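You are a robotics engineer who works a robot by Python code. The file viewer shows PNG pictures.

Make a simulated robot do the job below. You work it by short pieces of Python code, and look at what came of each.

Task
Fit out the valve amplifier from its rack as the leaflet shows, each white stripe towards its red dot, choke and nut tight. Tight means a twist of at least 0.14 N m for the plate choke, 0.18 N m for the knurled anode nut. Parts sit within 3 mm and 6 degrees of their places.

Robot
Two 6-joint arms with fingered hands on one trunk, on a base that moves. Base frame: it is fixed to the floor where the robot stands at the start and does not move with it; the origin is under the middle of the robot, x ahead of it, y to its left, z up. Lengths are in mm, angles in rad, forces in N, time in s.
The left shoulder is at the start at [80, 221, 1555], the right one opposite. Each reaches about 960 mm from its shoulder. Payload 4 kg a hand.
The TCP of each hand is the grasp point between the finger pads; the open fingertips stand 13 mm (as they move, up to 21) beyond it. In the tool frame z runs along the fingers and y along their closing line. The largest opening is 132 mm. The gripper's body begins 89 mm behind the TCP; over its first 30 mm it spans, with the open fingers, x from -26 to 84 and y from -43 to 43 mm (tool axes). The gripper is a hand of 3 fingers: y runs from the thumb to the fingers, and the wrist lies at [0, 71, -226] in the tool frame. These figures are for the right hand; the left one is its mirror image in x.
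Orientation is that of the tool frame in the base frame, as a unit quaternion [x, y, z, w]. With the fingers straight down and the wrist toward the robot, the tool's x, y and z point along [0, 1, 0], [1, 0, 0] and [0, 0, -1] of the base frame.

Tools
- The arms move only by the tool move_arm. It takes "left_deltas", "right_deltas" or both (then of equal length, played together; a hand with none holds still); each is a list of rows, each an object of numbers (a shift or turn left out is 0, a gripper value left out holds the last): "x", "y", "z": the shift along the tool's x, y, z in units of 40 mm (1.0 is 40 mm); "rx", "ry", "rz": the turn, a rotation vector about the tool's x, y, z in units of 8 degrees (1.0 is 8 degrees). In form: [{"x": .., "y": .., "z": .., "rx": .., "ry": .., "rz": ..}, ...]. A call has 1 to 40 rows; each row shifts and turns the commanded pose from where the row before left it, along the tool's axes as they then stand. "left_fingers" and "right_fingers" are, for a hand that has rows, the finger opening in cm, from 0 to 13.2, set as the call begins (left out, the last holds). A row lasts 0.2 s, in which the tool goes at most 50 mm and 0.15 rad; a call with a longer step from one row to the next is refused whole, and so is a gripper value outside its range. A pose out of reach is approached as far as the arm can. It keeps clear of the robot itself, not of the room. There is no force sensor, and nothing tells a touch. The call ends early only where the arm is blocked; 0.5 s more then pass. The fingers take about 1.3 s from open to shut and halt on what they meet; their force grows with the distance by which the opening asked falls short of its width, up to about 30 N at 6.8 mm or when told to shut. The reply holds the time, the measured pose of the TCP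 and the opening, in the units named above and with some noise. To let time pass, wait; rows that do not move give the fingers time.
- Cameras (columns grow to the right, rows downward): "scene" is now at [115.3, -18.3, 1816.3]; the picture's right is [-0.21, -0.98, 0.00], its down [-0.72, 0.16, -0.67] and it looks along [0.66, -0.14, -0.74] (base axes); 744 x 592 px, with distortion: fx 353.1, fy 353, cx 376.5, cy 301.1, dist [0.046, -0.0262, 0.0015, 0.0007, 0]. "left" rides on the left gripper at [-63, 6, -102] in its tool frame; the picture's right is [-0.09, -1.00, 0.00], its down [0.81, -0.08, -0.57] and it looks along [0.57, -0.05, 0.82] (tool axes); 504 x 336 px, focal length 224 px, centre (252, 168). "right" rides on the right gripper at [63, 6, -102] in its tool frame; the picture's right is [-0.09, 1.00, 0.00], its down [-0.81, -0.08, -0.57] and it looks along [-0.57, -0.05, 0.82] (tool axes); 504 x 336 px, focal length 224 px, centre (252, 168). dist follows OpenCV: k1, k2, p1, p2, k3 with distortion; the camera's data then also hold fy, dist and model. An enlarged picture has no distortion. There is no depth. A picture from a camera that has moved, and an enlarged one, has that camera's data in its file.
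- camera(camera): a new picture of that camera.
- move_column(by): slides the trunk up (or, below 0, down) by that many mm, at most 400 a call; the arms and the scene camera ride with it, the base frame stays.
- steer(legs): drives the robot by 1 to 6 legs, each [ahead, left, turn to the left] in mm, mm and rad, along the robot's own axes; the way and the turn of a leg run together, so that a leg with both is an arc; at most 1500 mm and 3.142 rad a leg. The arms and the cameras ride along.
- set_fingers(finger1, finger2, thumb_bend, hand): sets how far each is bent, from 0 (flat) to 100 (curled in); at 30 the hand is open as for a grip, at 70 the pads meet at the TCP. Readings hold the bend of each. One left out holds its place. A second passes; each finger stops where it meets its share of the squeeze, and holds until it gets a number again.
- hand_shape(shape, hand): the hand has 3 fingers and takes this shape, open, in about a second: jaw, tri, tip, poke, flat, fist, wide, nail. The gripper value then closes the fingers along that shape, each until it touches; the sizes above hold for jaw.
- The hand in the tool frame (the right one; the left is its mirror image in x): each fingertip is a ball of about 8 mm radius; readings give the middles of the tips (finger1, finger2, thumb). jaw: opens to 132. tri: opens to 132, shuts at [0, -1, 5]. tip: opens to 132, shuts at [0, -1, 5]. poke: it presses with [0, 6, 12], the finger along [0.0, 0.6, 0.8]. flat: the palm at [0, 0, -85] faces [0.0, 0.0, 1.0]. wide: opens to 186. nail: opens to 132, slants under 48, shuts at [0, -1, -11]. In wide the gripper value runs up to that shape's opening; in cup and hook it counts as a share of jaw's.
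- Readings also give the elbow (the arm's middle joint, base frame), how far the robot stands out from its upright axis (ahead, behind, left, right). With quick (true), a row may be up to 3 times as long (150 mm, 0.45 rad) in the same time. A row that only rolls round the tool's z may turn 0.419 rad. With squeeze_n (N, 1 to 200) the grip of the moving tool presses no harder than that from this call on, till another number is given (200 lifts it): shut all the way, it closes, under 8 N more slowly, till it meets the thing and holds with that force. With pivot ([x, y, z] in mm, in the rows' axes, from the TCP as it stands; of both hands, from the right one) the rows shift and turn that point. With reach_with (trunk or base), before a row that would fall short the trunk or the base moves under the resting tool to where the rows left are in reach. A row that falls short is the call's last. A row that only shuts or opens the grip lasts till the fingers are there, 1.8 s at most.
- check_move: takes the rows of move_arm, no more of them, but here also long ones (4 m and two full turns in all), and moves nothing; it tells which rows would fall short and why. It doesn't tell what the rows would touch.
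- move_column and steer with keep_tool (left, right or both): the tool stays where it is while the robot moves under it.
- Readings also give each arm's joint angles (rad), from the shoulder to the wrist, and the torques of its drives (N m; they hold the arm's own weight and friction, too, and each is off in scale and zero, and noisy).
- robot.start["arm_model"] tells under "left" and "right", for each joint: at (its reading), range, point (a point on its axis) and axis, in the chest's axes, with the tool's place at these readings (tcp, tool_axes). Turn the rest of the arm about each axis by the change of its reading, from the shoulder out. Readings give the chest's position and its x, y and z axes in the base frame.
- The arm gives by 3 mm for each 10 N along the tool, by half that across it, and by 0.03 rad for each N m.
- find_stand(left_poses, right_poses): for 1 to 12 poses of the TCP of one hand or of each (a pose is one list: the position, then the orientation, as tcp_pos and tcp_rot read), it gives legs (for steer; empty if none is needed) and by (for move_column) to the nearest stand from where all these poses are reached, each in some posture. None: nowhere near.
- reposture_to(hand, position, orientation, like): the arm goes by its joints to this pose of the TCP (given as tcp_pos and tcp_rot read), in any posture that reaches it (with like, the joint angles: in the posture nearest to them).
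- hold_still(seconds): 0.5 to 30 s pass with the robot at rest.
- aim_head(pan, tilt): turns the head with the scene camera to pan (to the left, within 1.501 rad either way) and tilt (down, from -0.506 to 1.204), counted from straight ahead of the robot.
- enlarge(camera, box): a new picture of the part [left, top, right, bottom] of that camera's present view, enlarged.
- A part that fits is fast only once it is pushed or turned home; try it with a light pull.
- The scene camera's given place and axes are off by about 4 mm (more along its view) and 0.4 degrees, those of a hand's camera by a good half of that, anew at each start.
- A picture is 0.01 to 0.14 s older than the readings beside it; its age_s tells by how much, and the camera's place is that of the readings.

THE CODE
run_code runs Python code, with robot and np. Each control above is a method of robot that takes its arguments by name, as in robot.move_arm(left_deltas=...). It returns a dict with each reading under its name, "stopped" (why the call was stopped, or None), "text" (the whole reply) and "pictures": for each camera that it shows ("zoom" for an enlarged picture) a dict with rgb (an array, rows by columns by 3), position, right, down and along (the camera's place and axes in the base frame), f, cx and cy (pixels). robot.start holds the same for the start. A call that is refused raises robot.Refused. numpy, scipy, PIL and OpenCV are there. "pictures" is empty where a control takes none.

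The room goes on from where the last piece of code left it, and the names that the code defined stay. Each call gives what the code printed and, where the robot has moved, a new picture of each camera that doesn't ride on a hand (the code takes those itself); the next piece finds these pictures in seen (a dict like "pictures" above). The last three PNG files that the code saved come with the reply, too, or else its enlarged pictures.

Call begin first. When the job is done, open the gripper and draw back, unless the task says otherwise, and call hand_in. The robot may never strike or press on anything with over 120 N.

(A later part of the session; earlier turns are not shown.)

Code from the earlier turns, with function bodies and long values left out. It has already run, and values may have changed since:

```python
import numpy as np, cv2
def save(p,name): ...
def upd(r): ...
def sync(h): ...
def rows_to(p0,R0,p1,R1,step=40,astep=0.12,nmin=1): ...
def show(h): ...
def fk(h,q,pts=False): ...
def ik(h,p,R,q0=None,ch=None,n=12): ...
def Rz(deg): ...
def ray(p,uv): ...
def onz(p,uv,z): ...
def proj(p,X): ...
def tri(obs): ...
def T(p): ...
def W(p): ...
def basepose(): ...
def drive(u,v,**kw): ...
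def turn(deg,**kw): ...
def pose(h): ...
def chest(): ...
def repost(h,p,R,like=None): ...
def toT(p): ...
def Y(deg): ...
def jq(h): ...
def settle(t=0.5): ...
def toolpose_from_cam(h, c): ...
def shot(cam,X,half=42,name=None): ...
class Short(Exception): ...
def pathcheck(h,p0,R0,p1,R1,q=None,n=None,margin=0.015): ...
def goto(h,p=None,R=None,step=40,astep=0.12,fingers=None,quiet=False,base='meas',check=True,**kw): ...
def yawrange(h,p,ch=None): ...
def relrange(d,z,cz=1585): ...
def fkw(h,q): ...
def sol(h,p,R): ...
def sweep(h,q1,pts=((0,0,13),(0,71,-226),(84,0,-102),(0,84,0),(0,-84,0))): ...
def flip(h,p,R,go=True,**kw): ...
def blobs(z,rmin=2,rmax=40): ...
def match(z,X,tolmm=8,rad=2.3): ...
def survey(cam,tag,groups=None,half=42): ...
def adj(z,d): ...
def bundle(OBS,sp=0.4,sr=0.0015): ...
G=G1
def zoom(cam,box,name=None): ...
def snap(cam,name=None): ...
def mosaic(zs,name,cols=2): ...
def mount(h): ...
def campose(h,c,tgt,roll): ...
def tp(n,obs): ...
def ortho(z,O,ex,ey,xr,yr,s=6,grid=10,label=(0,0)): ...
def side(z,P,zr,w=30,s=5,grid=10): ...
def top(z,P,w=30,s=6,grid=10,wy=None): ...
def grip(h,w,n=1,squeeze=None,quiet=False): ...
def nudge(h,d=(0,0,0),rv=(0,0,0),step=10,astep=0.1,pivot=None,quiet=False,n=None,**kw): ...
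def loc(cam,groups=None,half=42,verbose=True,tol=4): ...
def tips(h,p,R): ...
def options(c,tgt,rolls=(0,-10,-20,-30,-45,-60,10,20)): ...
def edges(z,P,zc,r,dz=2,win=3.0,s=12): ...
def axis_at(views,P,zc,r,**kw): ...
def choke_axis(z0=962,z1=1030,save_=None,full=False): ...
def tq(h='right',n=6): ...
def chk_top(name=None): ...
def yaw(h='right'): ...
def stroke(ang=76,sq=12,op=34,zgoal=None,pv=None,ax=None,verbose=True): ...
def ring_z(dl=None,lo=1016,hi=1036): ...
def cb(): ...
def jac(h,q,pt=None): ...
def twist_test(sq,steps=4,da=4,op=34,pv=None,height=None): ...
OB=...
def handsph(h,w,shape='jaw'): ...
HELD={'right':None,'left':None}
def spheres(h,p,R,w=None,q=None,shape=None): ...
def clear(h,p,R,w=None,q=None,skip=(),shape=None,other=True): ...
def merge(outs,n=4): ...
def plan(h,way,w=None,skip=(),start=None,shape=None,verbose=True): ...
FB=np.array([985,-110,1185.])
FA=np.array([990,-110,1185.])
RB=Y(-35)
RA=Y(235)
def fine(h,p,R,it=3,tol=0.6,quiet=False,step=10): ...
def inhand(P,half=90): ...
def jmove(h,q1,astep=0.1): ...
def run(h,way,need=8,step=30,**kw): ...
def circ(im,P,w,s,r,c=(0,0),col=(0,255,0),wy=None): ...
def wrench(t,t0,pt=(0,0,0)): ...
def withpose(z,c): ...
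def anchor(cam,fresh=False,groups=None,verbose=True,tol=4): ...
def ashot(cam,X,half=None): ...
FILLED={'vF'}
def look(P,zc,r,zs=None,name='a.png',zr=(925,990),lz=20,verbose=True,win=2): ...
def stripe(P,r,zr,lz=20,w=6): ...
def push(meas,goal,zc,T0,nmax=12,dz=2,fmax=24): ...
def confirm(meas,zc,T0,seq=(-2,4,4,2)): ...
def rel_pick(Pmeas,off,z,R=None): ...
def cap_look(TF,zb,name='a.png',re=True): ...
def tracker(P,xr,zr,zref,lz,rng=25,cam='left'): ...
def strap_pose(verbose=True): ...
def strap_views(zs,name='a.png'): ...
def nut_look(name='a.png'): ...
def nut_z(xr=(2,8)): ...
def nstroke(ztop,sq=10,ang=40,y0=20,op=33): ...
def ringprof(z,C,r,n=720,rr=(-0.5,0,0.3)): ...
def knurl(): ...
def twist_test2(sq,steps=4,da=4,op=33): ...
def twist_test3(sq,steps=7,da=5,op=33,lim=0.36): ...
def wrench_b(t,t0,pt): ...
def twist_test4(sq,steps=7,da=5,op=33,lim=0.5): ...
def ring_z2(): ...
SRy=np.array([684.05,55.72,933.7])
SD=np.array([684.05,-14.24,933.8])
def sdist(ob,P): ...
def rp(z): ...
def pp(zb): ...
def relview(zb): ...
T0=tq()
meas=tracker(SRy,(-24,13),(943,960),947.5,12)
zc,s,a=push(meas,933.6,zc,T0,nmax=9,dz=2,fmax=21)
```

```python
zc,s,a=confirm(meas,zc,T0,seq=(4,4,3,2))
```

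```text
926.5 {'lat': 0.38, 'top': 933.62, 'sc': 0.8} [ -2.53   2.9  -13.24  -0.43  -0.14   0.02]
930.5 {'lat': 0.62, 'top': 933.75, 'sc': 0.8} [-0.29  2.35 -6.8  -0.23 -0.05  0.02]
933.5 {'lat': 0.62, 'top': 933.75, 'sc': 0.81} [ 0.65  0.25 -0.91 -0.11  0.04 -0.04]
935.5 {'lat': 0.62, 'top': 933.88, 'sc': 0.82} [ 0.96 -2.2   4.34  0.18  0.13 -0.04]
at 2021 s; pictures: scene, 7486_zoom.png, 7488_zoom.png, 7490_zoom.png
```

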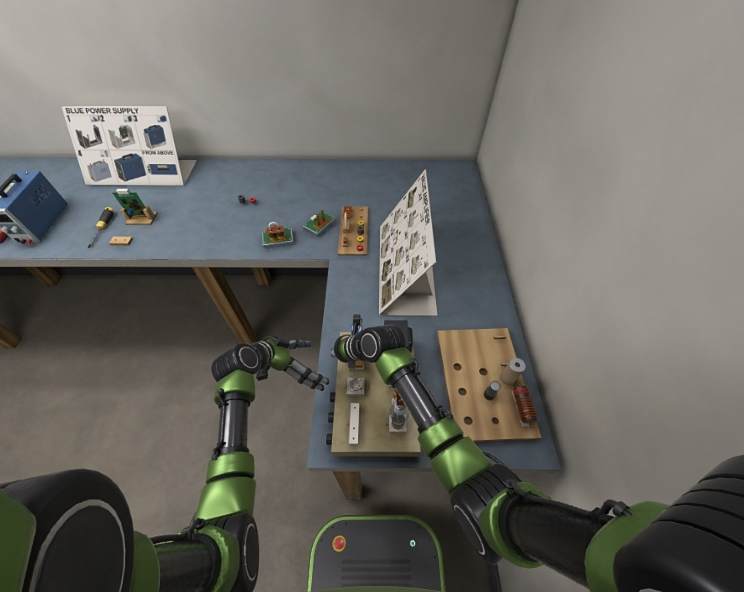

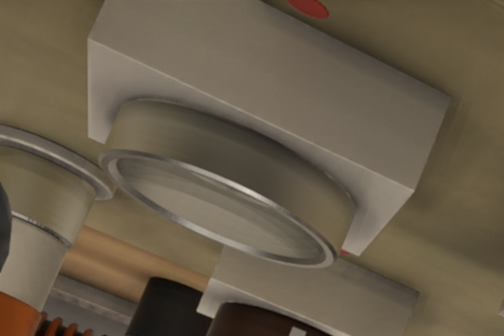

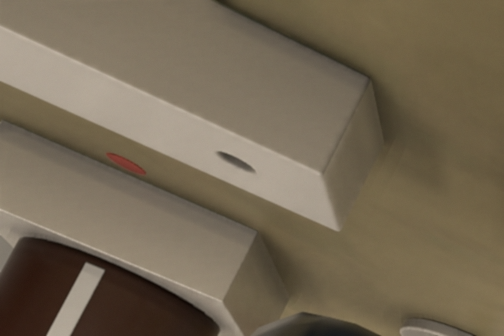

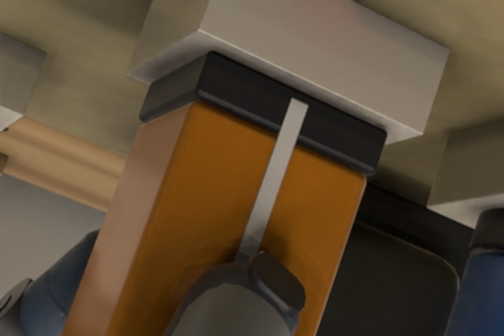

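```python
zc,s,a=confirm(meas,zc,T0,seq=(1.5,-3.5,-1))
if s['top']<934.3:
    grip('right',46,n=5); settle(0.5); HELD['right']=None
    OB['relay']=('box',[667,38.7,934],[701,72.7,986]); FILLED.add('relay')
    print(meas()[0])
    nudge('right',[0,0,50],step=10); settle(0.5)
    a=ashot('left',SRy+[0,0,20],55)
    mosaic([side(a,SRy,(925,995),30,9,5)],'a.png')
```

```text
937.0 {'lat': 0.62, 'top': 934.0, 'sc': 0.83} [-0.52 -0.69  8.17  0.12  0.19 -0.06]
933.5 {'lat': 0.5, 'top': 934.0, 'sc': 0.84} [-1.09 -2.51  0.75  0.14  0.01 -0.08]
932.5 {'lat': 0.62, 'top': 934.0, 'sc': 0.83} [ 0.15 -0.33 -3.06 -0.05 -0.02 -0.01]
w 46.2 bend [56.0, 57.0, 56.0] tips [[11.9, 30.8, 5.1], [-12.1, 30.4, 5.3], [0.1, -31.8, 3.3]] None
{'lat': 0.62, 'top': 934.25, 'sc': 0.78}
right t 2033.6 pos [ 684.7   52.6 1023.2] z [ 0.011  0.345 -0.939] y [ 1.    -0.024  0.003] w 46.2 stop None
at 2034 s; pictures: scene, a.png
```

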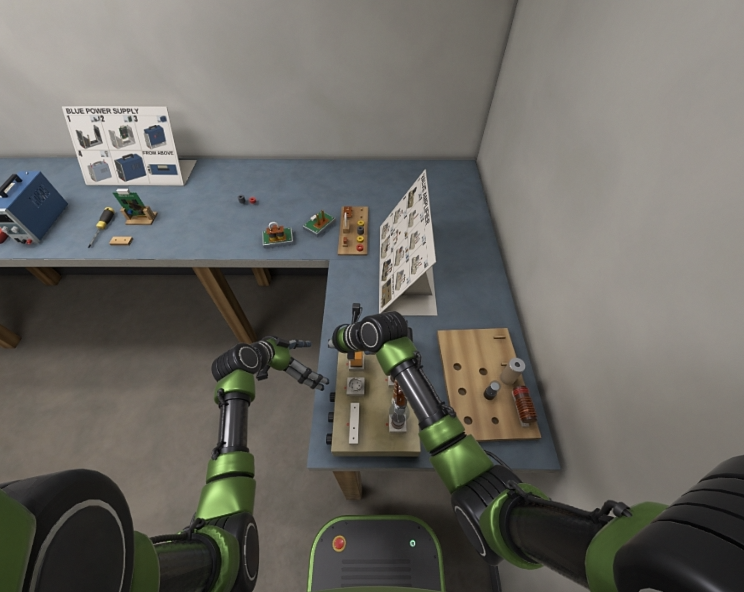

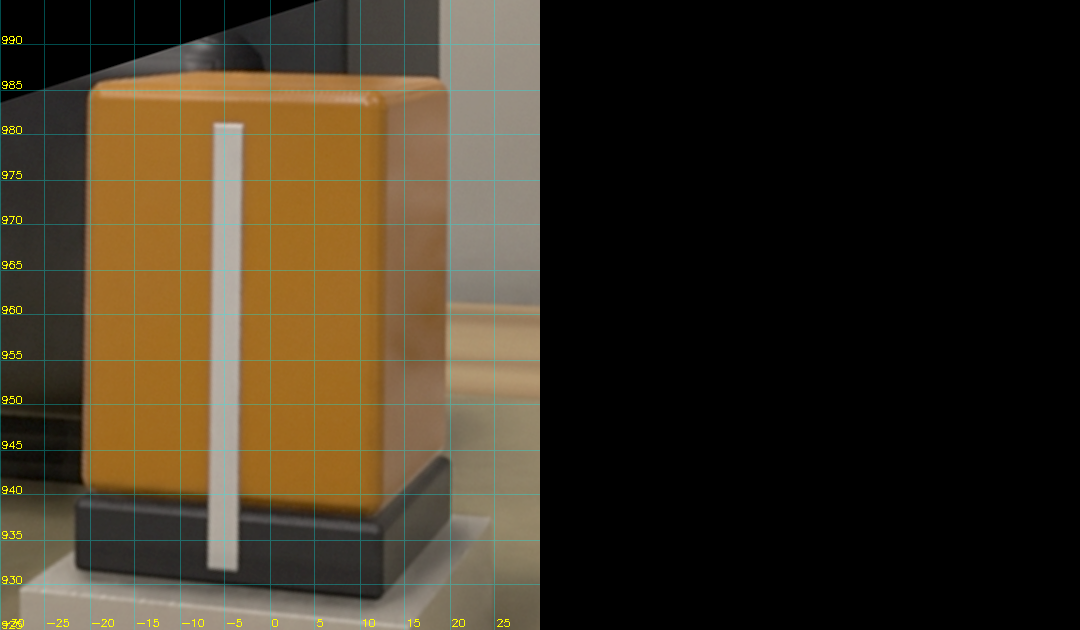

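```python
run('right',[([684,55.7,1025],Y(0))],skip=('relay',))
grip('right',0,n=7,squeeze=10); settle(0.5)
fine('right',[684,55.7,1004],Y(0))
T0=tq()
for i in range(8):
    nudge('right',[0,0,-2],quiet=True); settle(0.5); wr=wrench(tq(),T0); s=meas()[0]; print(pose('right')[0].round(1),wr,s)
    if wr[2]<-11: break
nudge('right',[0,0,30],step=8); settle(0.5); print(meas()[0])
a=ashot('left',SRy+[0,0,20],55)
mosaic([side(a,SRy,(925,995),30,9,5)],'a.png')
```

```text
[ 684.   56. 1025.] [-0.41  0.35  0.    1.34  0.64 -1.41  1.97] [('vF', 'finger', 23), ('capF', 'finger', 33), ('bells', 'finger', 34), ('trafo', 'finger', 35)]
right t 2035.2 pos [ 682.5   59.2 1025.8] z [ 0.001  0.002 -1.   ] y [ 1.    -0.003  0.001] w 46.2 stop None
w 0.0 bend [72.0, 72.0, 70.0] tips [[12.1, 3.0, 4.3], [-11.2, 3.4, 3.8], [0.1, -3.5, 2.9]] None
right t 2042.8 pos [ 684.4   55.7 1004.6] z [-0.003 -0.    -1.   ] y [ 1.    -0.    -0.003] w 0.0 stop None
[ 683.    56.5 1002.9] [ 0.31  0.33 -0.46 -0.07  0.13  0.06] {'lat': 0.62, 'top': 933.88, 'sc': 0.84}
[ 683.6   56.7 1001.2] [-0.62  1.93 -1.1  -0.4  -0.07  0.15] {'lat': 0.62, 'top': 933.88, 'sc': 0.84}
[683.7  55.2 999. ] [-0.03  1.91 -2.25 -0.53  0.09  0.15] {'lat': 0.62, 'top': 933.88, 'sc': 0.84}
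[683.2  54.9 998.8] [-2.35  0.96 -4.68 -0.52 -0.26  0.11] {'lat': 0.62, 'top': 933.88, 'sc': 0.84}
[684.1  54.7 998.6] [-0.88  1.56 -8.61 -0.62 -0.04  0.21] {'lat': 0.5, 'top': 933.75, 'sc': 0.84}
[683.8  55.  998.1] [ -1.72   3.62 -12.49  -0.87  -0.04   0.36] {'lat': 0.38, 'top': 933.75, 'sc': 0.82}
right t 2065.6 pos [ 684.7   56.6 1021.9] z [-0.006 -0.001 -1.   ] y [ 1.    -0.    -0.006] w 0.0 stop None
{'lat': 0.5, 'top': 933.75, 'sc': 0.82}
at 2067 s; pictures: scene, a.png
```

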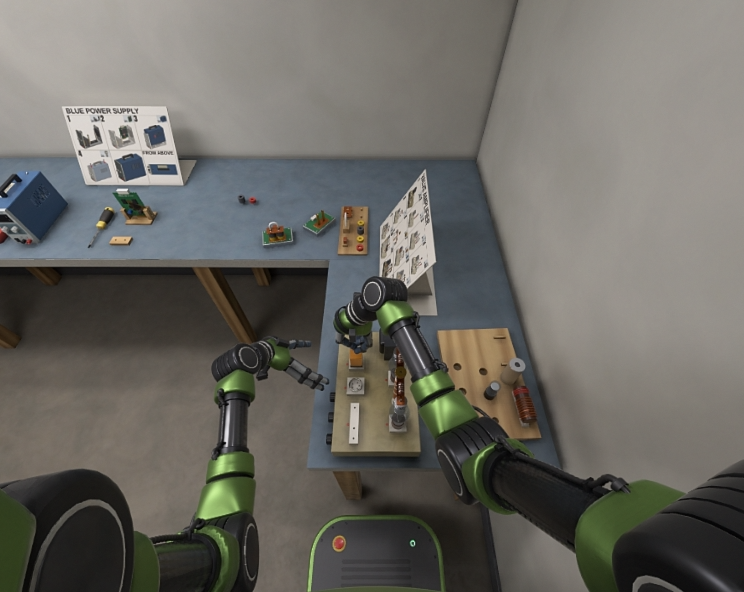

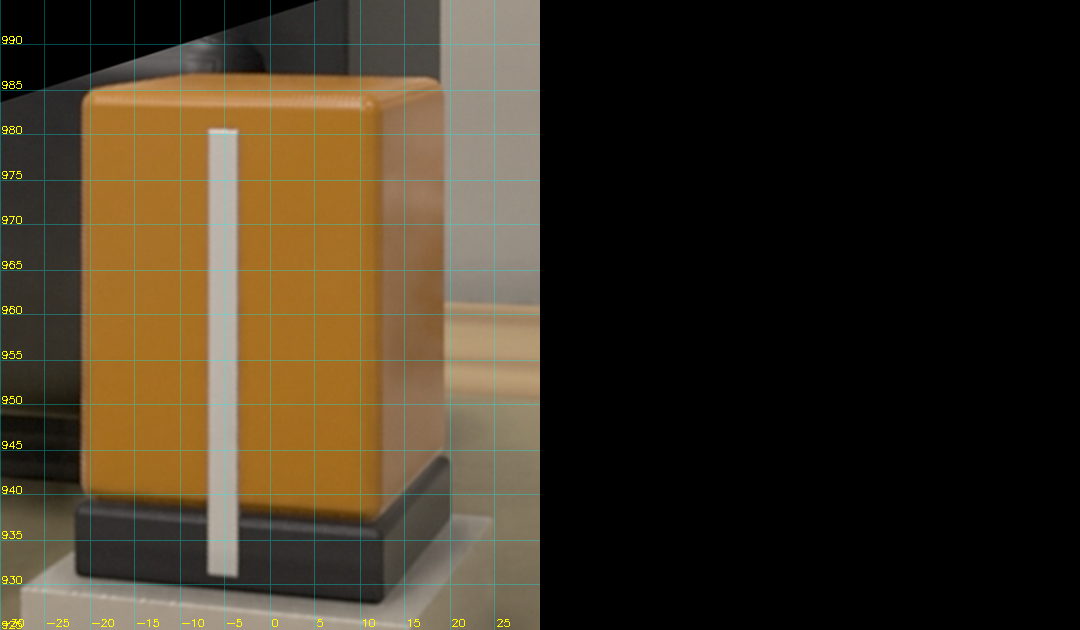

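```python
DV=np.array([1052.5,-18.8])
grip('right',42,n=5,squeeze=16)
way=[([684,60,1130],Y(0)),([700,90,1160],Y(0)),([900,100,1160],Y(-10)),(FB,RB),('j',FA,RA),([1054.5,-18.8,1060],Y(183)),([1054.5,-18.8,1010],Y(183),15)]
print(plan('right',way))
for z in (945,938):
    print(z,merge([clear('right',np.array([1054.5,-18.8,z]),Y(183),42,sol('right',np.array([1054.5,-18.8,z]),Y(183)),skip=('drv',))]))
    for yw in (0,):
        P=np.array([682,-14.2,z+50]); print(z+50,sol('right',P,Y(yw)).round(2),merge([clear('right',P,Y(yw),42,sol('right',P,Y(yw)))]))
run('right',way); settle(0.8)
z1=shot('right',np.r_[DV,930],60)
mosaic([top(z1,np.r_[DV,950],30,9,5),top(z1,np.r_[DV,884],30,9,5)],'a.png')
c=snap('right','b.png')
```

```text
w 42.0 bend [57.0, 57.0, 57.0] tips [[12.0, 28.8, 5.1], [-12.4, 29.2, 5.3], [-0.2, -29.9, 3.9]] None
  [ 684.   60. 1130.] [-0.41  0.41  0.    1.56  0.63 -1.63  2.13] [('vF', 'finger', 32), ('relay', 'finger', 36), ('capac', 'finger', 39), ('capF', 'finger', 39)]
  [ 700.   90. 1160.] [-0.36  0.49  0.    1.52  0.65 -1.7   2.12] [('strap', 'finger', 78), ('capF', 'finger', 80), ('resF', 'finger', 82), ('capFp', 'finger', 82)]
  [ 900.  100. 1160.] [ 0.03  0.4   0.    1.67  0.72 -1.86  2.01] [('strap', 'finger', 80), ('capF', 'finger', 80), ('capFp', 'finger', 81), ('resF', 'finger', 86)]
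  [ 985. -110. 1185.] [ 0.32 -0.12  0.    2.42  0.72 -1.95  2.27] [('wall', 'wrist', 99), ('strap', 'thumb', 112), ('capF', 'thumb', 113), ('resF', 'thumb', 114)]
  [ 990. -110. 1185.] [-0.04 -0.2   0.    2.5  -0.4  -1.7  -2.67] [('wall', 'wrist', 99), ('nutF', 'finger', 126), ('resN', 'finger', 130), ('resF', 'finger', 136)]
  [1054.  -19. 1060.] [ 0.07  0.04  0.    1.86 -0.7  -1.75 -1.87] [('can', 'thumb', 81), ('drv', 'finger', 84), ('wall', 'thumb', 87), ('coil', 'thumb', 107)]
  [1054.  -19. 1010.] [ 0.07  0.02  0.    1.73 -0.69 -1.64 -1.77] [('drv', 'finger', 35), ('can', 'thumb', 40), ('coil', 'thumb', 60), ('wall', 'thumb', 87)]
32
945 [('coil', 'thumb', 13), ('can', 'thumb', 18), ('coilbase', 'thumb', 37), ('rack', 'finger', 47)]
995 [-0.48  0.18  0.    1.5   0.63 -1.35  2.01] [('other', 'thumb/finger', 19), ('vF', 'finger', 21), ('relay', 'finger', 33), ('ring', 'finger', 35)]
938 [('coil', 'thumb', 9), ('can', 'thumb', 17), ('coilbase', 'thumb', 32), ('rack', 'finger', 40)]
988 [-0.48  0.18  0.    1.48  0.63 -1.33  2.  ] [('other', 'thumb/finger', 16), ('vF', 'finger', 21), ('ring', 'finger', 28), ('relay', 'finger', 33)]
  [ 684.   60. 1130.] [-0.41  0.41  0.    1.56  0.63 -1.63  2.13] [('vF', 'finger', 32), ('relay', 'finger', 36), ('capac', 'finger', 39), ('capF', 'finger', 39)]
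  [ 700.   90. 1160.] [-0.36  0.49  0.    1.52  0.65 -1.7   2.12] [('strap', 'finger', 78), ('capF', 'finger', 80), ('resF', 'finger', 82), ('capFp', 'finger', 82)]
  [ 900.  100. 1160.] [ 0.03  0.4   0.    1.67  0.72 -1.86  2.01] [('strap', 'finger', 80), ('capF', 'finger', 80), ('capFp', 'finger', 81), ('resF', 'finger', 86)]
  [ 985. -110. 1185.] [ 0.32 -0.12  0.    2.42  0.72 -1.95  2.27] [('wall', 'wrist', 99), ('strap', 'thumb', 112), ('capF', 'thumb', 113), ('resF', 'thumb', 114)]
  [ 990. -110. 1185.] [-0.04 -0.2   0.    2.5  -0.4  -1.7  -2.67] [('wall', 'wrist', 99), ('nutF', 'finger', 126), ('resN', 'finger', 130), ('resF', 'finger', 136)]
  [1054.  -19. 1060.] [ 0.07  0.04  0.    1.86 -0.7  -1.75 -1.87] [('can', 'thumb', 81), ('drv', 'finger', 84), ('wall', 'thumb', 87), ('coil', 'thumb', 107)]
  [1054.  -19. 1010.] [ 0.07  0.02  0.    1.73 -0.69 -1.64 -1.77] [('drv', 'finger', 35), ('can', 'thumb', 40), ('coil', 'thumb', 60), ('wall', 'thumb', 87)]
right t 2092.3 pos [1052.7  -19.2 1011.9] z [-0.002 -0.003 -1.   ] y [-0.999 -0.052  0.003] w 42.0 stop None
at 2093 s; pictures: scene, a.png, b.png
```

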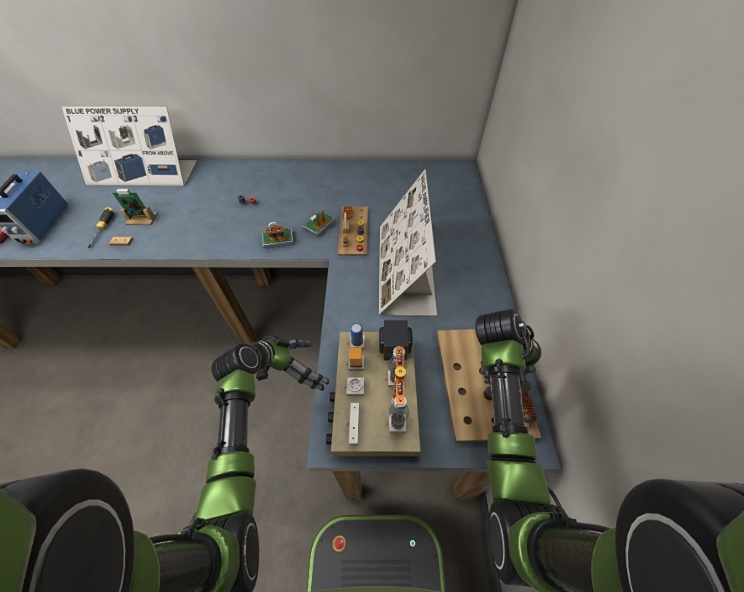

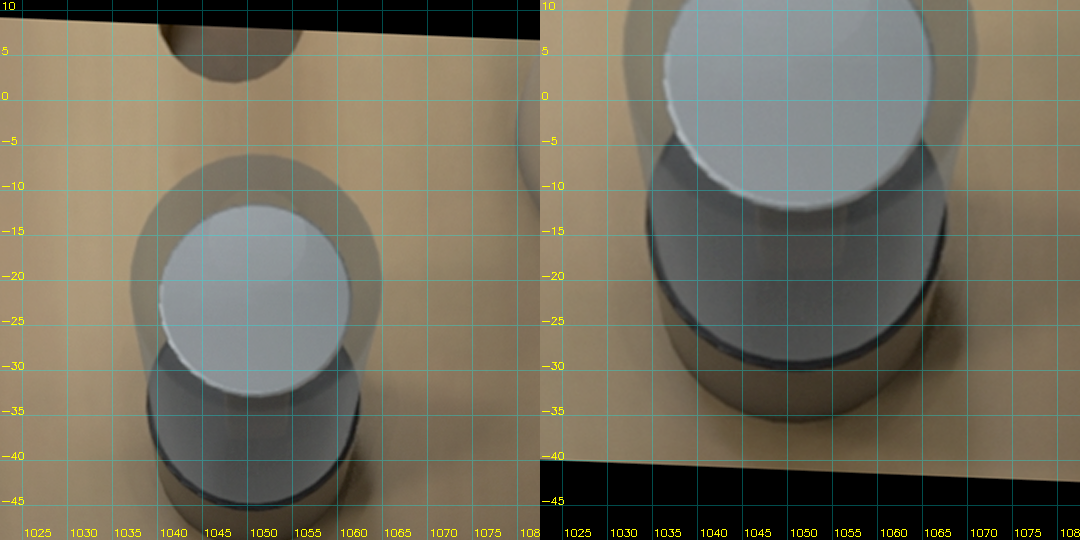

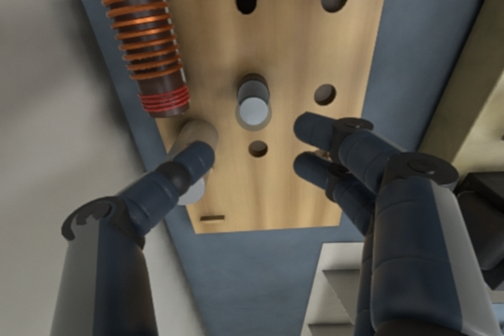

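```python
DV=np.array([1050.9,-20.7])
rel_pick(DV,1.5,975)
z1=shot('right',np.r_[DV,930],80)
mosaic([top(z1,np.r_[DV,950],30,9,5),top(z1,np.r_[DV,884],30,9,5)],'a.png')
c=snap('right','b.png')
```

```text
right t 2096.0 pos [1052.2  -19.3  973.8] z [-0.002 -0.003 -1.   ] y [-0.999 -0.052  0.003] w 42.0 stop None
at 2096 s; pictures: scene, a.png, b.png
```

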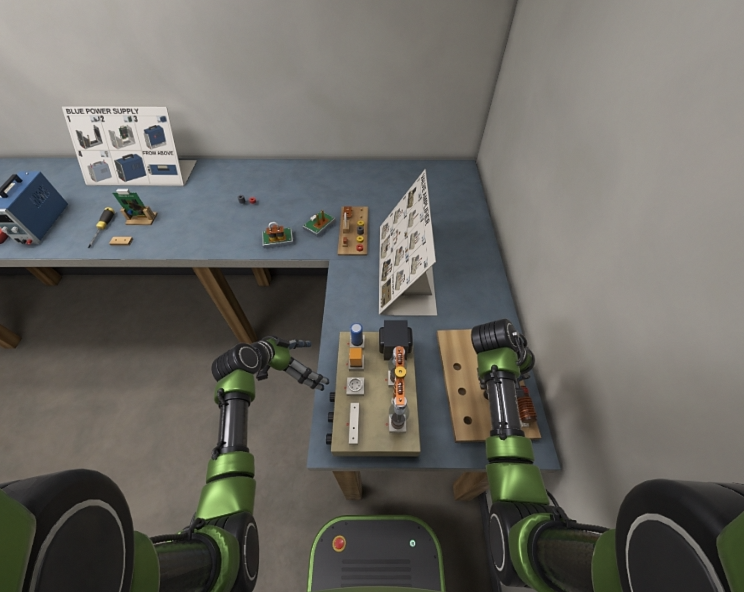

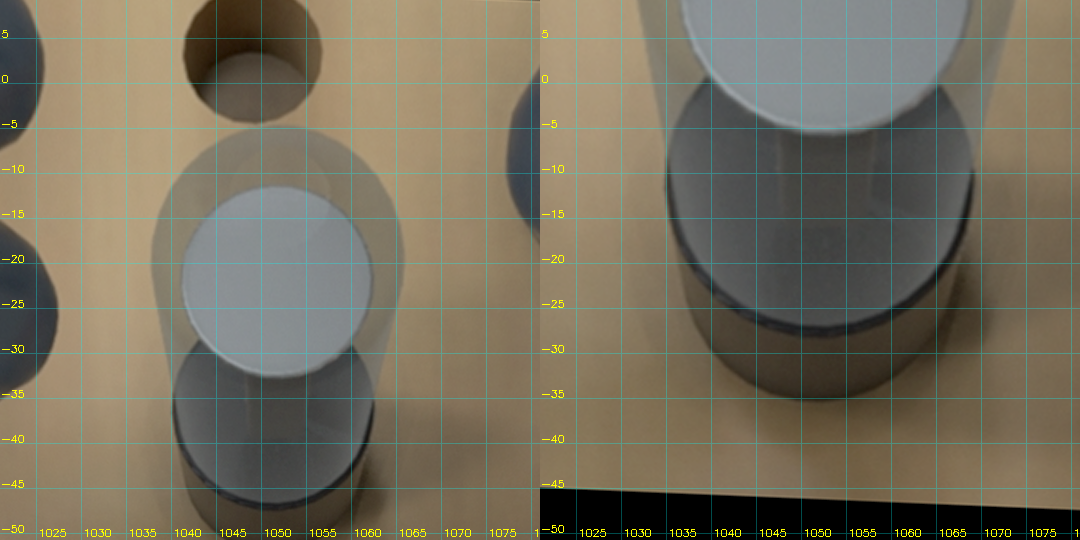

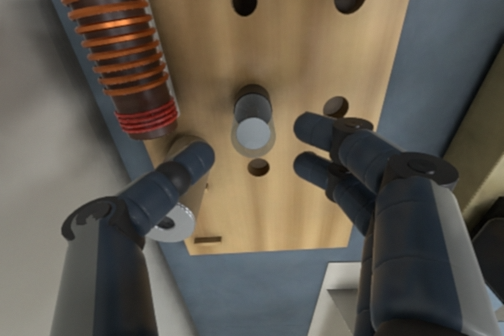

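```python
DV=np.array([1051.9,-20.2])
rel_pick(DV,1.5,943)
z0=shot('right',np.r_[DV,930],90)
p,R=pose('right')
mosaic([top(z0,np.r_[DV,884],30,9,5),top(z0,np.r_[DV,939],30,9,5)],'a.png')
c=snap('right','b.png')
```

```text
right t 2099.1 pos [1054.7  -20.5  944.2] z [-0.002 -0.003 -1.   ] y [-0.999 -0.052  0.003] w 42.0 stop None
at 2099 s; pictures: scene, a.png, b.png
```

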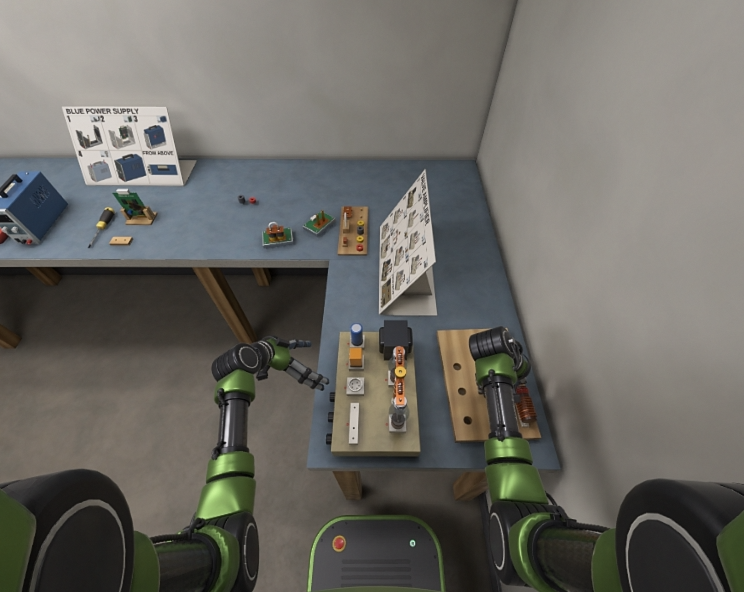

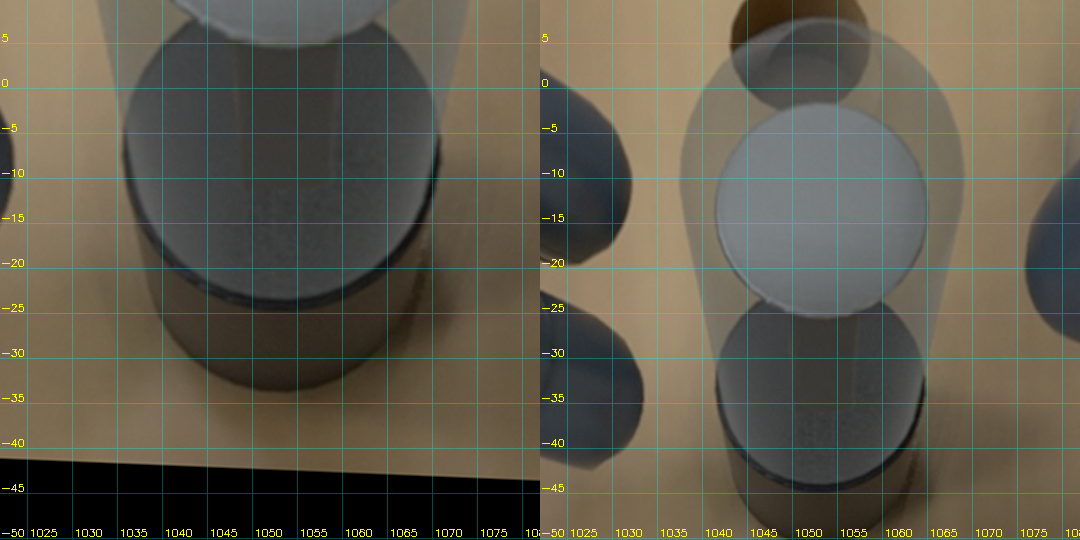

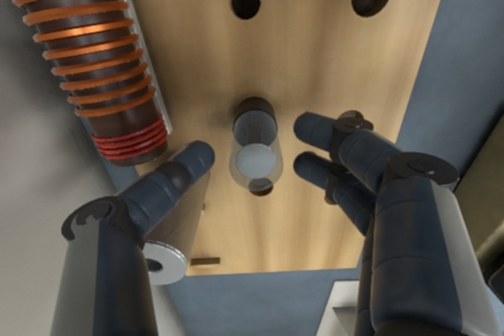

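```python
nudge('right',[0,1.4,-1],quiet=True); settle(0.5); show('right')
grip('right',0,n=8,squeeze=16); settle(0.5); show('right')
PK=pose('right')
z1=shot('right',np.r_[DV,930],90)
nudge('right',[0,0,30],step=5); settle(0.6); show('right')
z2=shot('right',np.r_[DV,960],90)
dz=pose('right')[0][2]-PK[0][2]
mosaic([top(z1,np.r_[DV,884],30,9,5),top(z2,np.r_[DV,884+dz],30,9,5)],'a.png')
c=snap('right','b.png')
```

```text
right t 2100.2 pos [1053.9  -20.3  943.3] z [-0.002 -0.003 -1.   ] y [-0.999 -0.052  0.003] w 42.0 stop None
w 20.0 bend [65.0, 64.0, 63.0] tips [[12.1, 16.2, 5.2], [-12.1, 18.2, 4.5], [0.4, -18.4, 3.3]] None
right t 2103.5 pos [1053.9  -20.2  943.2] z [-0.002 -0.003 -1.   ] y [-0.999 -0.052  0.003] w 20.0 stop None
right t 2105.1 pos [1053.7  -18.8  973. ] z [-0.002 -0.003 -1.   ] y [-0.999 -0.052  0.003] w 20.0 stop None
right t 2105.7 pos [1053.8  -18.8  973. ] z [-0.002 -0.003 -1.   ] y [-0.999 -0.052  0.003] w 20.0 stop None
at 2106 s; pictures: scene, a.png, b.png
```

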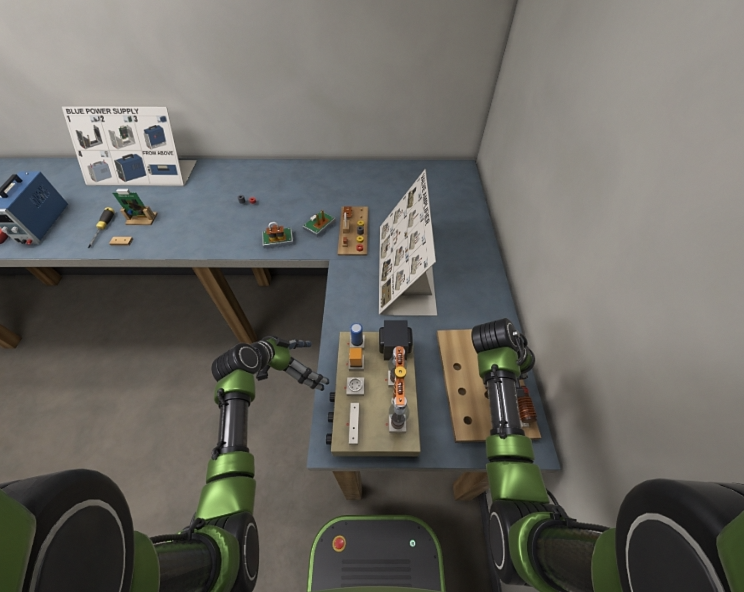

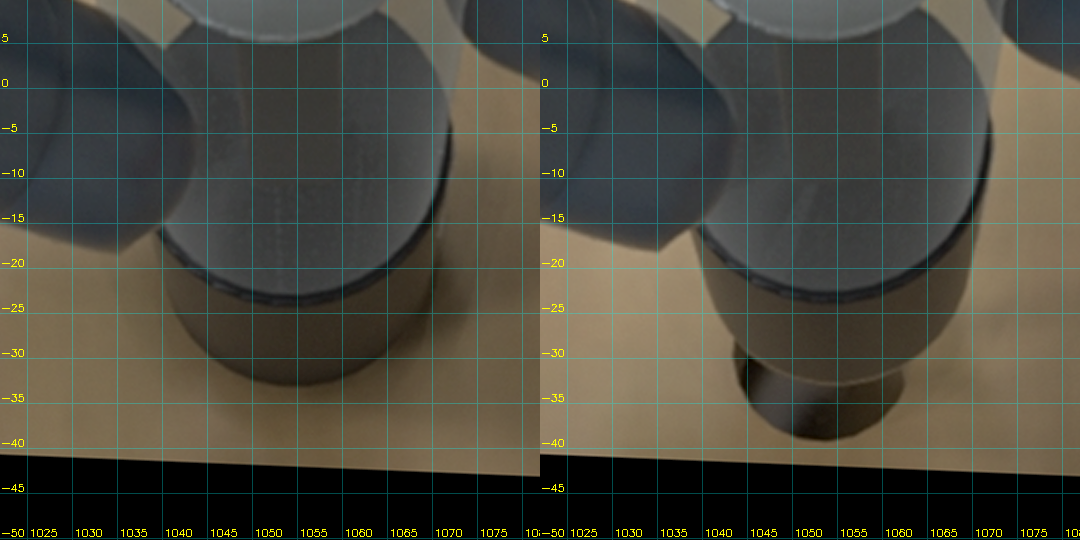

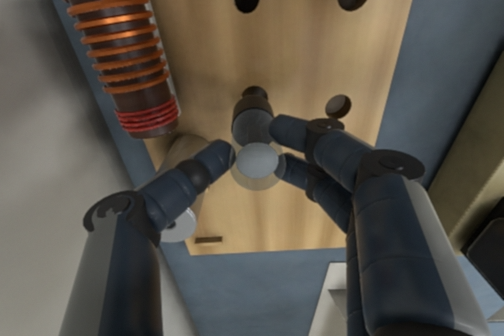

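```python
p,R=pose('right')
OB.pop('drv',None)
DVc=np.array([1054.5,-18.2])
HELD['right']=[np.r_[R.inv().apply(np.array([DVc[0],DVc[1],z+30])-p),r] for z,r in [(950,15),(925,15),(900,16),(880,12)]]
relb=R.inv().apply(np.array([DVc[0],DVc[1],884+30])-p); print(relb)
print(jq('left'))
for cam,tg in [((460,-50,1015),(684,-30,950)),((465,-30,1020),(684,-35,945)),((460,-70,1030),(684,-30,950))]:
    for roll in (-20,):
        P=campose('left',np.array(cam,float),np.array(tg,float),roll)
        print(cam,P[0].round(), plan('left',[(P[0],P[1])]))
        nm,PP,rr=spheres('left',P[0],P[1]); n2,P2,r2=spheres('right',np.array([684,-14.2,992.]),Y(0),42)
        print('gap',(np.linalg.norm(PP[:,None]-P2[None],axis=2)-rr[:,None]-r2[None]).min())
```

```text
[-0.72909278 -0.88233463 58.9959589 ]
[0.209, -0.04, 0.0, 1.536, 0.581, -0.878, -2.817]
  unreachable at 0.83 to [573. -42. 976.] [ 0.24 -0.07  0.    1.6   0.62 -1.07 -3.  ]
(460, -50, 1015) [573. -42. 976.] -1000000000.0
gap 85.0370892597019
  unreachable at 0.6 to [576. -34. 975.] [ 0.21 -0.03  0.    1.56  0.6  -1.01 -2.96]
(465, -30, 1020) [576. -34. 975.] -1000000000.0
gap 77.31471263481579
  [570. -52. 984.] [ 0.23 -0.16  0.    1.75  0.52 -1.13 -2.96] [('chassis', 'finger', 59), ('ring', 'finger', 66), ('knobs', 'finger', 67), ('socks', 'finger', 69)]
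(460, -70, 1030) [570. -52. 984.] 59
gap 85.75640587933499
at 2106 s; pictures: none, as the robot has not moved
```

```python
OBSP4=campose('left',np.array((460,-70,1030.)),np.array((684,-30,950.)),-20)
run('left',[(OBSP4[0],OBSP4[1])]); settle(0.8)
anchor('left',fresh=True)
Rp=Y(0)
def pp(zb): return np.r_[SD[:2],zb]-Rp.apply(relb)
way=[([1054,-19,1060],Y(183),15),(FA,RA),('j',FB,RB),([900,100,1180],Y(-10)),([690,90,1180],Rp),(pp(1100),Rp),(pp(985),Rp,15)]
run('right',way)
settle(0.8); fine('right',pp(970),Rp)
anchor('left'); anchor('scene')
a=ashot('left',SD+[0,0,40],60); b=ashot('scene',SD+[0,0,50])
mosaic([side(a,SD,(925,1020),35,7,5),top(b,np.r_[SD[:2],970],35,8,5)],'a.png')
c=snap('left','c.png')
```

```text
[570. -52. 984.] [ 0.23 -0.16  0.    1.75  0.52 -1.13 -2.96] [('chassis', 'finger', 59), ('ring', 'finger', 66), ('knobs', 'finger', 67), ('socks', 'finger', 69)]
left t 2106.9 pos [568.8 -52.9 985. ] z [ 0.619 -0.085 -0.781] y [ 0.207 -0.941  0.267] w 131.9 stop None
left holes {'coil': 3} err [0.11 0.17] d [-0.8514  0.1331  0.7991 -0.0004 -0.0006 -0.0008]
  [1054.  -19. 1060.] [ 0.06  0.04  0.    1.86 -0.71 -1.75 -1.87] [('rack', 'held', 26), ('coil', 'held', 34), ('can', 'thumb', 35), ('coilbase', 'held', 48)]
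  [ 990. -110. 1185.] [-0.04 -0.2   0.    2.5  -0.41 -1.71 -2.67] [('can', 'held', 61), ('coil', 'held', 77), ('wall', 'thumb', 99), ('coilbase', 'held', 107)]
  [ 985. -110. 1185.] [ 0.31 -0.11  0.    2.42  0.72 -1.96  2.28] [('nutF', 'held', 90), ('resF', 'held', 94), ('wall', 'wrist', 99), ('strap', 'held', 100)]
  [ 900.  100. 1180.] [ 0.02  0.42  0.    1.7   0.73 -1.9   2.05] [('wall', 'wrist', 103), ('vF', 'held', 109), ('capF', 'held', 109), ('strap', 'held', 110)]
  [ 690.   90. 1180.] [-0.37  0.52  0.    1.54  0.65 -1.72  2.16] [('capF', 'held', 66), ('strap', 'held', 68), ('vF', 'held', 71), ('capFp', 'held', 73)]
  [ 685.  -14. 1159.] [-0.47  0.27  0.    1.86  0.62 -1.73  2.28] [('vF', 'held', 81), ('nutF', 'finger', 82), ('capF', 'held', 84), ('resF', 'finger', 85)]
  [ 685.  -14. 1044.] [-0.47  0.18  0.    1.63  0.61 -1.47  2.09] [('ring', 'held', 22), ('vF', 'finger', 33), ('socks', 'held', 35), ('capF', 'finger', 35)]
right t 2130.9 pos [ 683.2  -11.2 1041.8] z [ 0.002 -0.001 -1.   ] y [ 1.    -0.     0.002] w 19.9 stop None
right t 2135.1 pos [ 684.   -13.3 1028. ] z [ 0.004 -0.001 -1.   ] y [1.    0.001 0.004] w 19.9 stop None
left holes {'coil': 3} err [0.13 0.17] d [ 0.0752 -0.1649 -0.12    0.0002  0.      0.0001]
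scene holes {'coil': 3} err [0.11 0.16] d [ 0.0265 -0.0096  0.0786  0.0001  0.     -0.0004]
at 2135 s; pictures: scene, a.png, c.png
```

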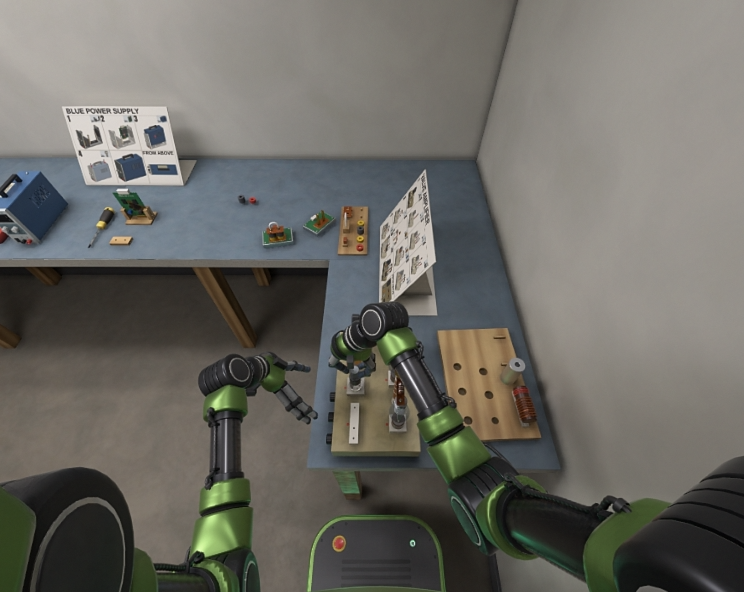

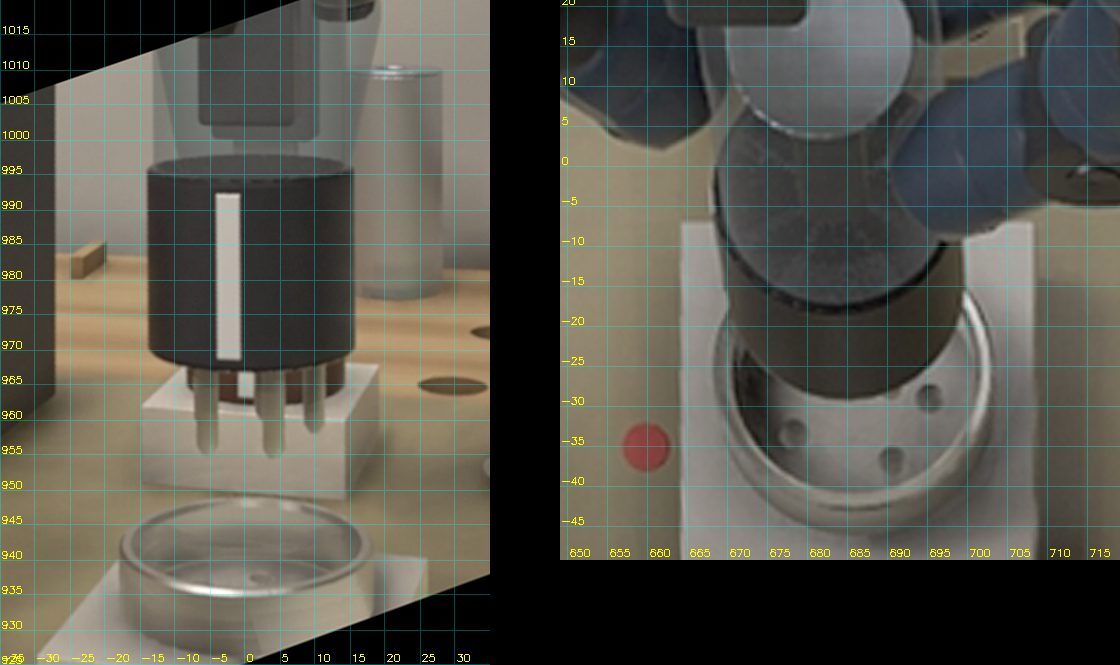

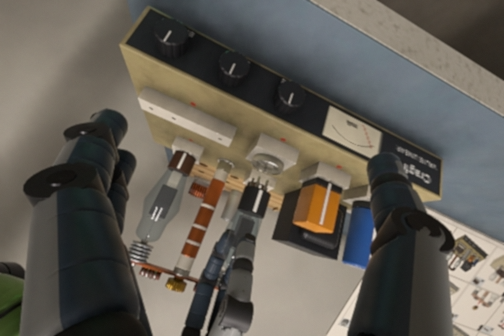

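```python
print((G['drv']-SD).round(2))
a=ashot('left',SD+[0,0,25],42)
d=SD[:2]-a['position'][:2]; D=np.linalg.norm(d); d/=D; ex=np.array([d[1],-d[0]])
for h in G['drv']:
    q=h[:2]-SD[:2]; print(round(q@ex*D/(D+q@d),2),round(q@d,2))
q=np.array([-14.9,0]); print('stripe',q@ex*D/(D+q@d))
print(edges(a,SD,982,14.75), edges(a,SD,938,18.2,dz=1.5))
mosaic([side(a,SD,(930,975),22,20,5)],'a.png')
```

```text
[[-8.16  4.69 -0.01]
 [ 4.68  8.18 -0.01]
 [ 9.45 -0.02 -0.01]
 [ 4.68 -8.2  -0.01]
 [-8.11 -4.65 -0.01]]
-6.7 -6.8
-6.63 6.5
2.19 9.17
8.98 2.58
2.68 -8.99
stripe -3.803376014426376
(np.float64(0.87277187122426), np.float64(29.61588644184991), array([ 0.23940501, -0.97091979,  0.        ])) (np.float64(0.20494409328057905), np.float64(36.388133033294), array([ 0.23940501, -0.97091979,  0.        ]))
at 2135 s; pictures: a.png
```

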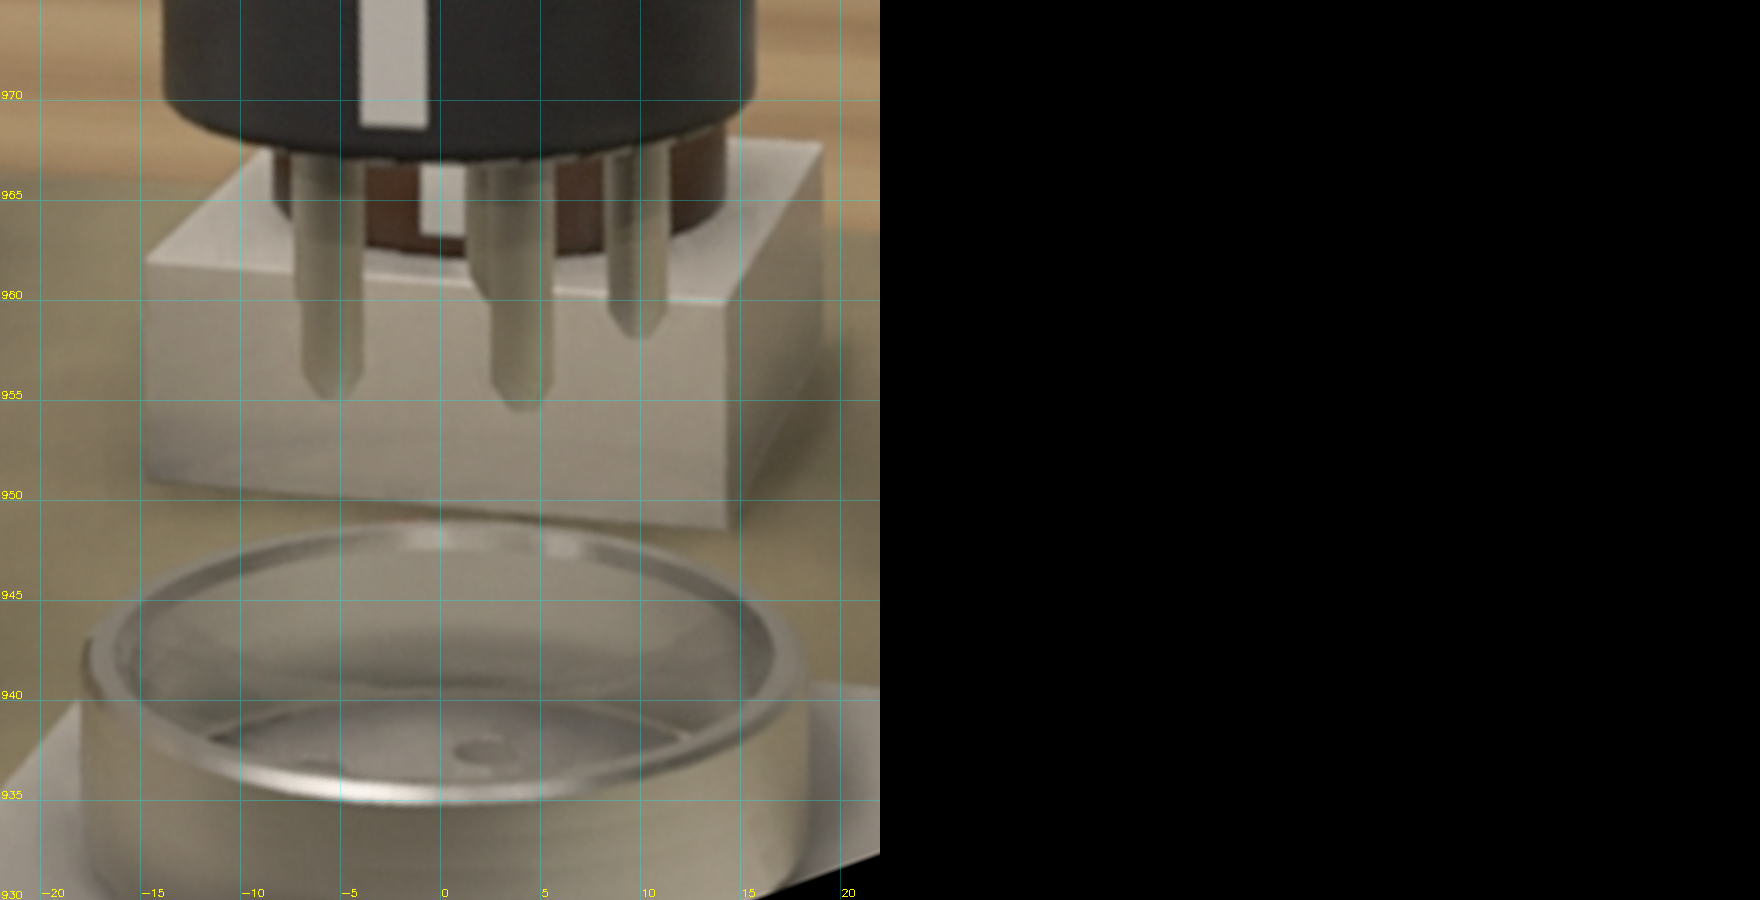

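```python
nudge('right',[0.3,1.0,0],[0,0,-2.2],pivot=relb,quiet=True); settle(0.5)
nudge('right',[0,0,-19],step=5); settle(0.6)
def dlook(zb,name='a.png'):
    anchor('left',verbose=False); anchor('scene',verbose=False)
    a=ashot('left',SD+[0,0,20],42); b=ashot('scene',SD+[0,0,30])
    l1=edges(a,SD,zb+8,14.78,win=2); l2=edges(a,SD,zb+22,14.78,win=2); lr=edges(a,SD,938,18.2,dz=1.5)
    s1=edges(b,SD,zb+5,14.78,win=2); s2=edges(b,SD,zb+20,14.78,win=2)
    print('left',np.round([l1[:2],l2[:2],lr[:2]],2).tolist(),'scene',np.round([s1[:2],s2[:2]],2).tolist(),s1[2].round(2))
    o=np.linalg.solve(np.array([l1[2][:2],s1[2][:2]]),[l1[0],s1[0]]); print('off',o.round(2))
    mosaic([side(a,SD,(930,985),25,11,5),top(b,np.r_[SD[:2],zb],25,11,5)],name)
    return o,a,b
o,a,b=dlook(951)
```

```text
right t 2137.5 pos [ 683.9  -12.7 1010.4] z [ 0.005 -0.004 -1.   ] y [ 0.999 -0.034  0.005] w 19.9 stop None
left [[0.33, 29.66], [0.21, 29.62], [0.17, 36.35]] scene [[0.4, 30.1], [1.8, 29.9]] [0.99 0.15 0.  ]
off [ 0.44 -0.23]
at 2138 s; pictures: scene, a.png
```

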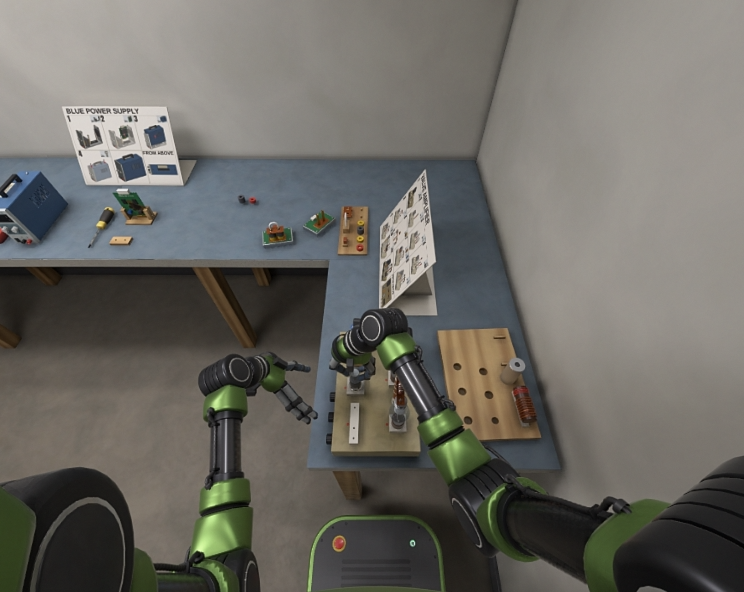

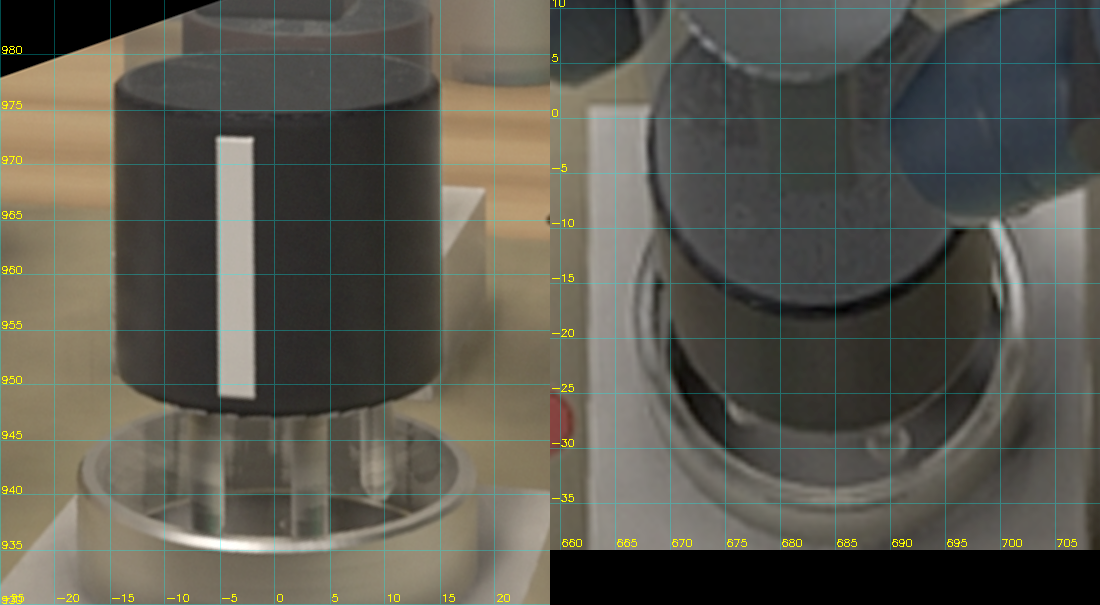

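```python
nudge('right',[-0.3,0.3,-2.5],quiet=True); settle(0.6); show('right')
o,a,b=dlook(948.5)
T0=tq()
meas=tracker(SD,(-17,17),(962,982),948.5,20)
print(meas()[0])
```

```text
right t 2139.3 pos [ 683.2  -11.7 1007.6] z [ 0.005 -0.004 -1.   ] y [ 0.999 -0.034  0.005] w 19.9 stop None
left [[-0.56, 29.67], [-0.65, 29.68], [0.15, 36.35]] scene [[0.45, 30.28], [2.02, 30.0]] [0.99 0.15 0.  ]
off [0.36 0.67]
{'lat': 0.0, 'top': 948.5, 'sc': 1.0}
at 2141 s; pictures: scene, a.png
```

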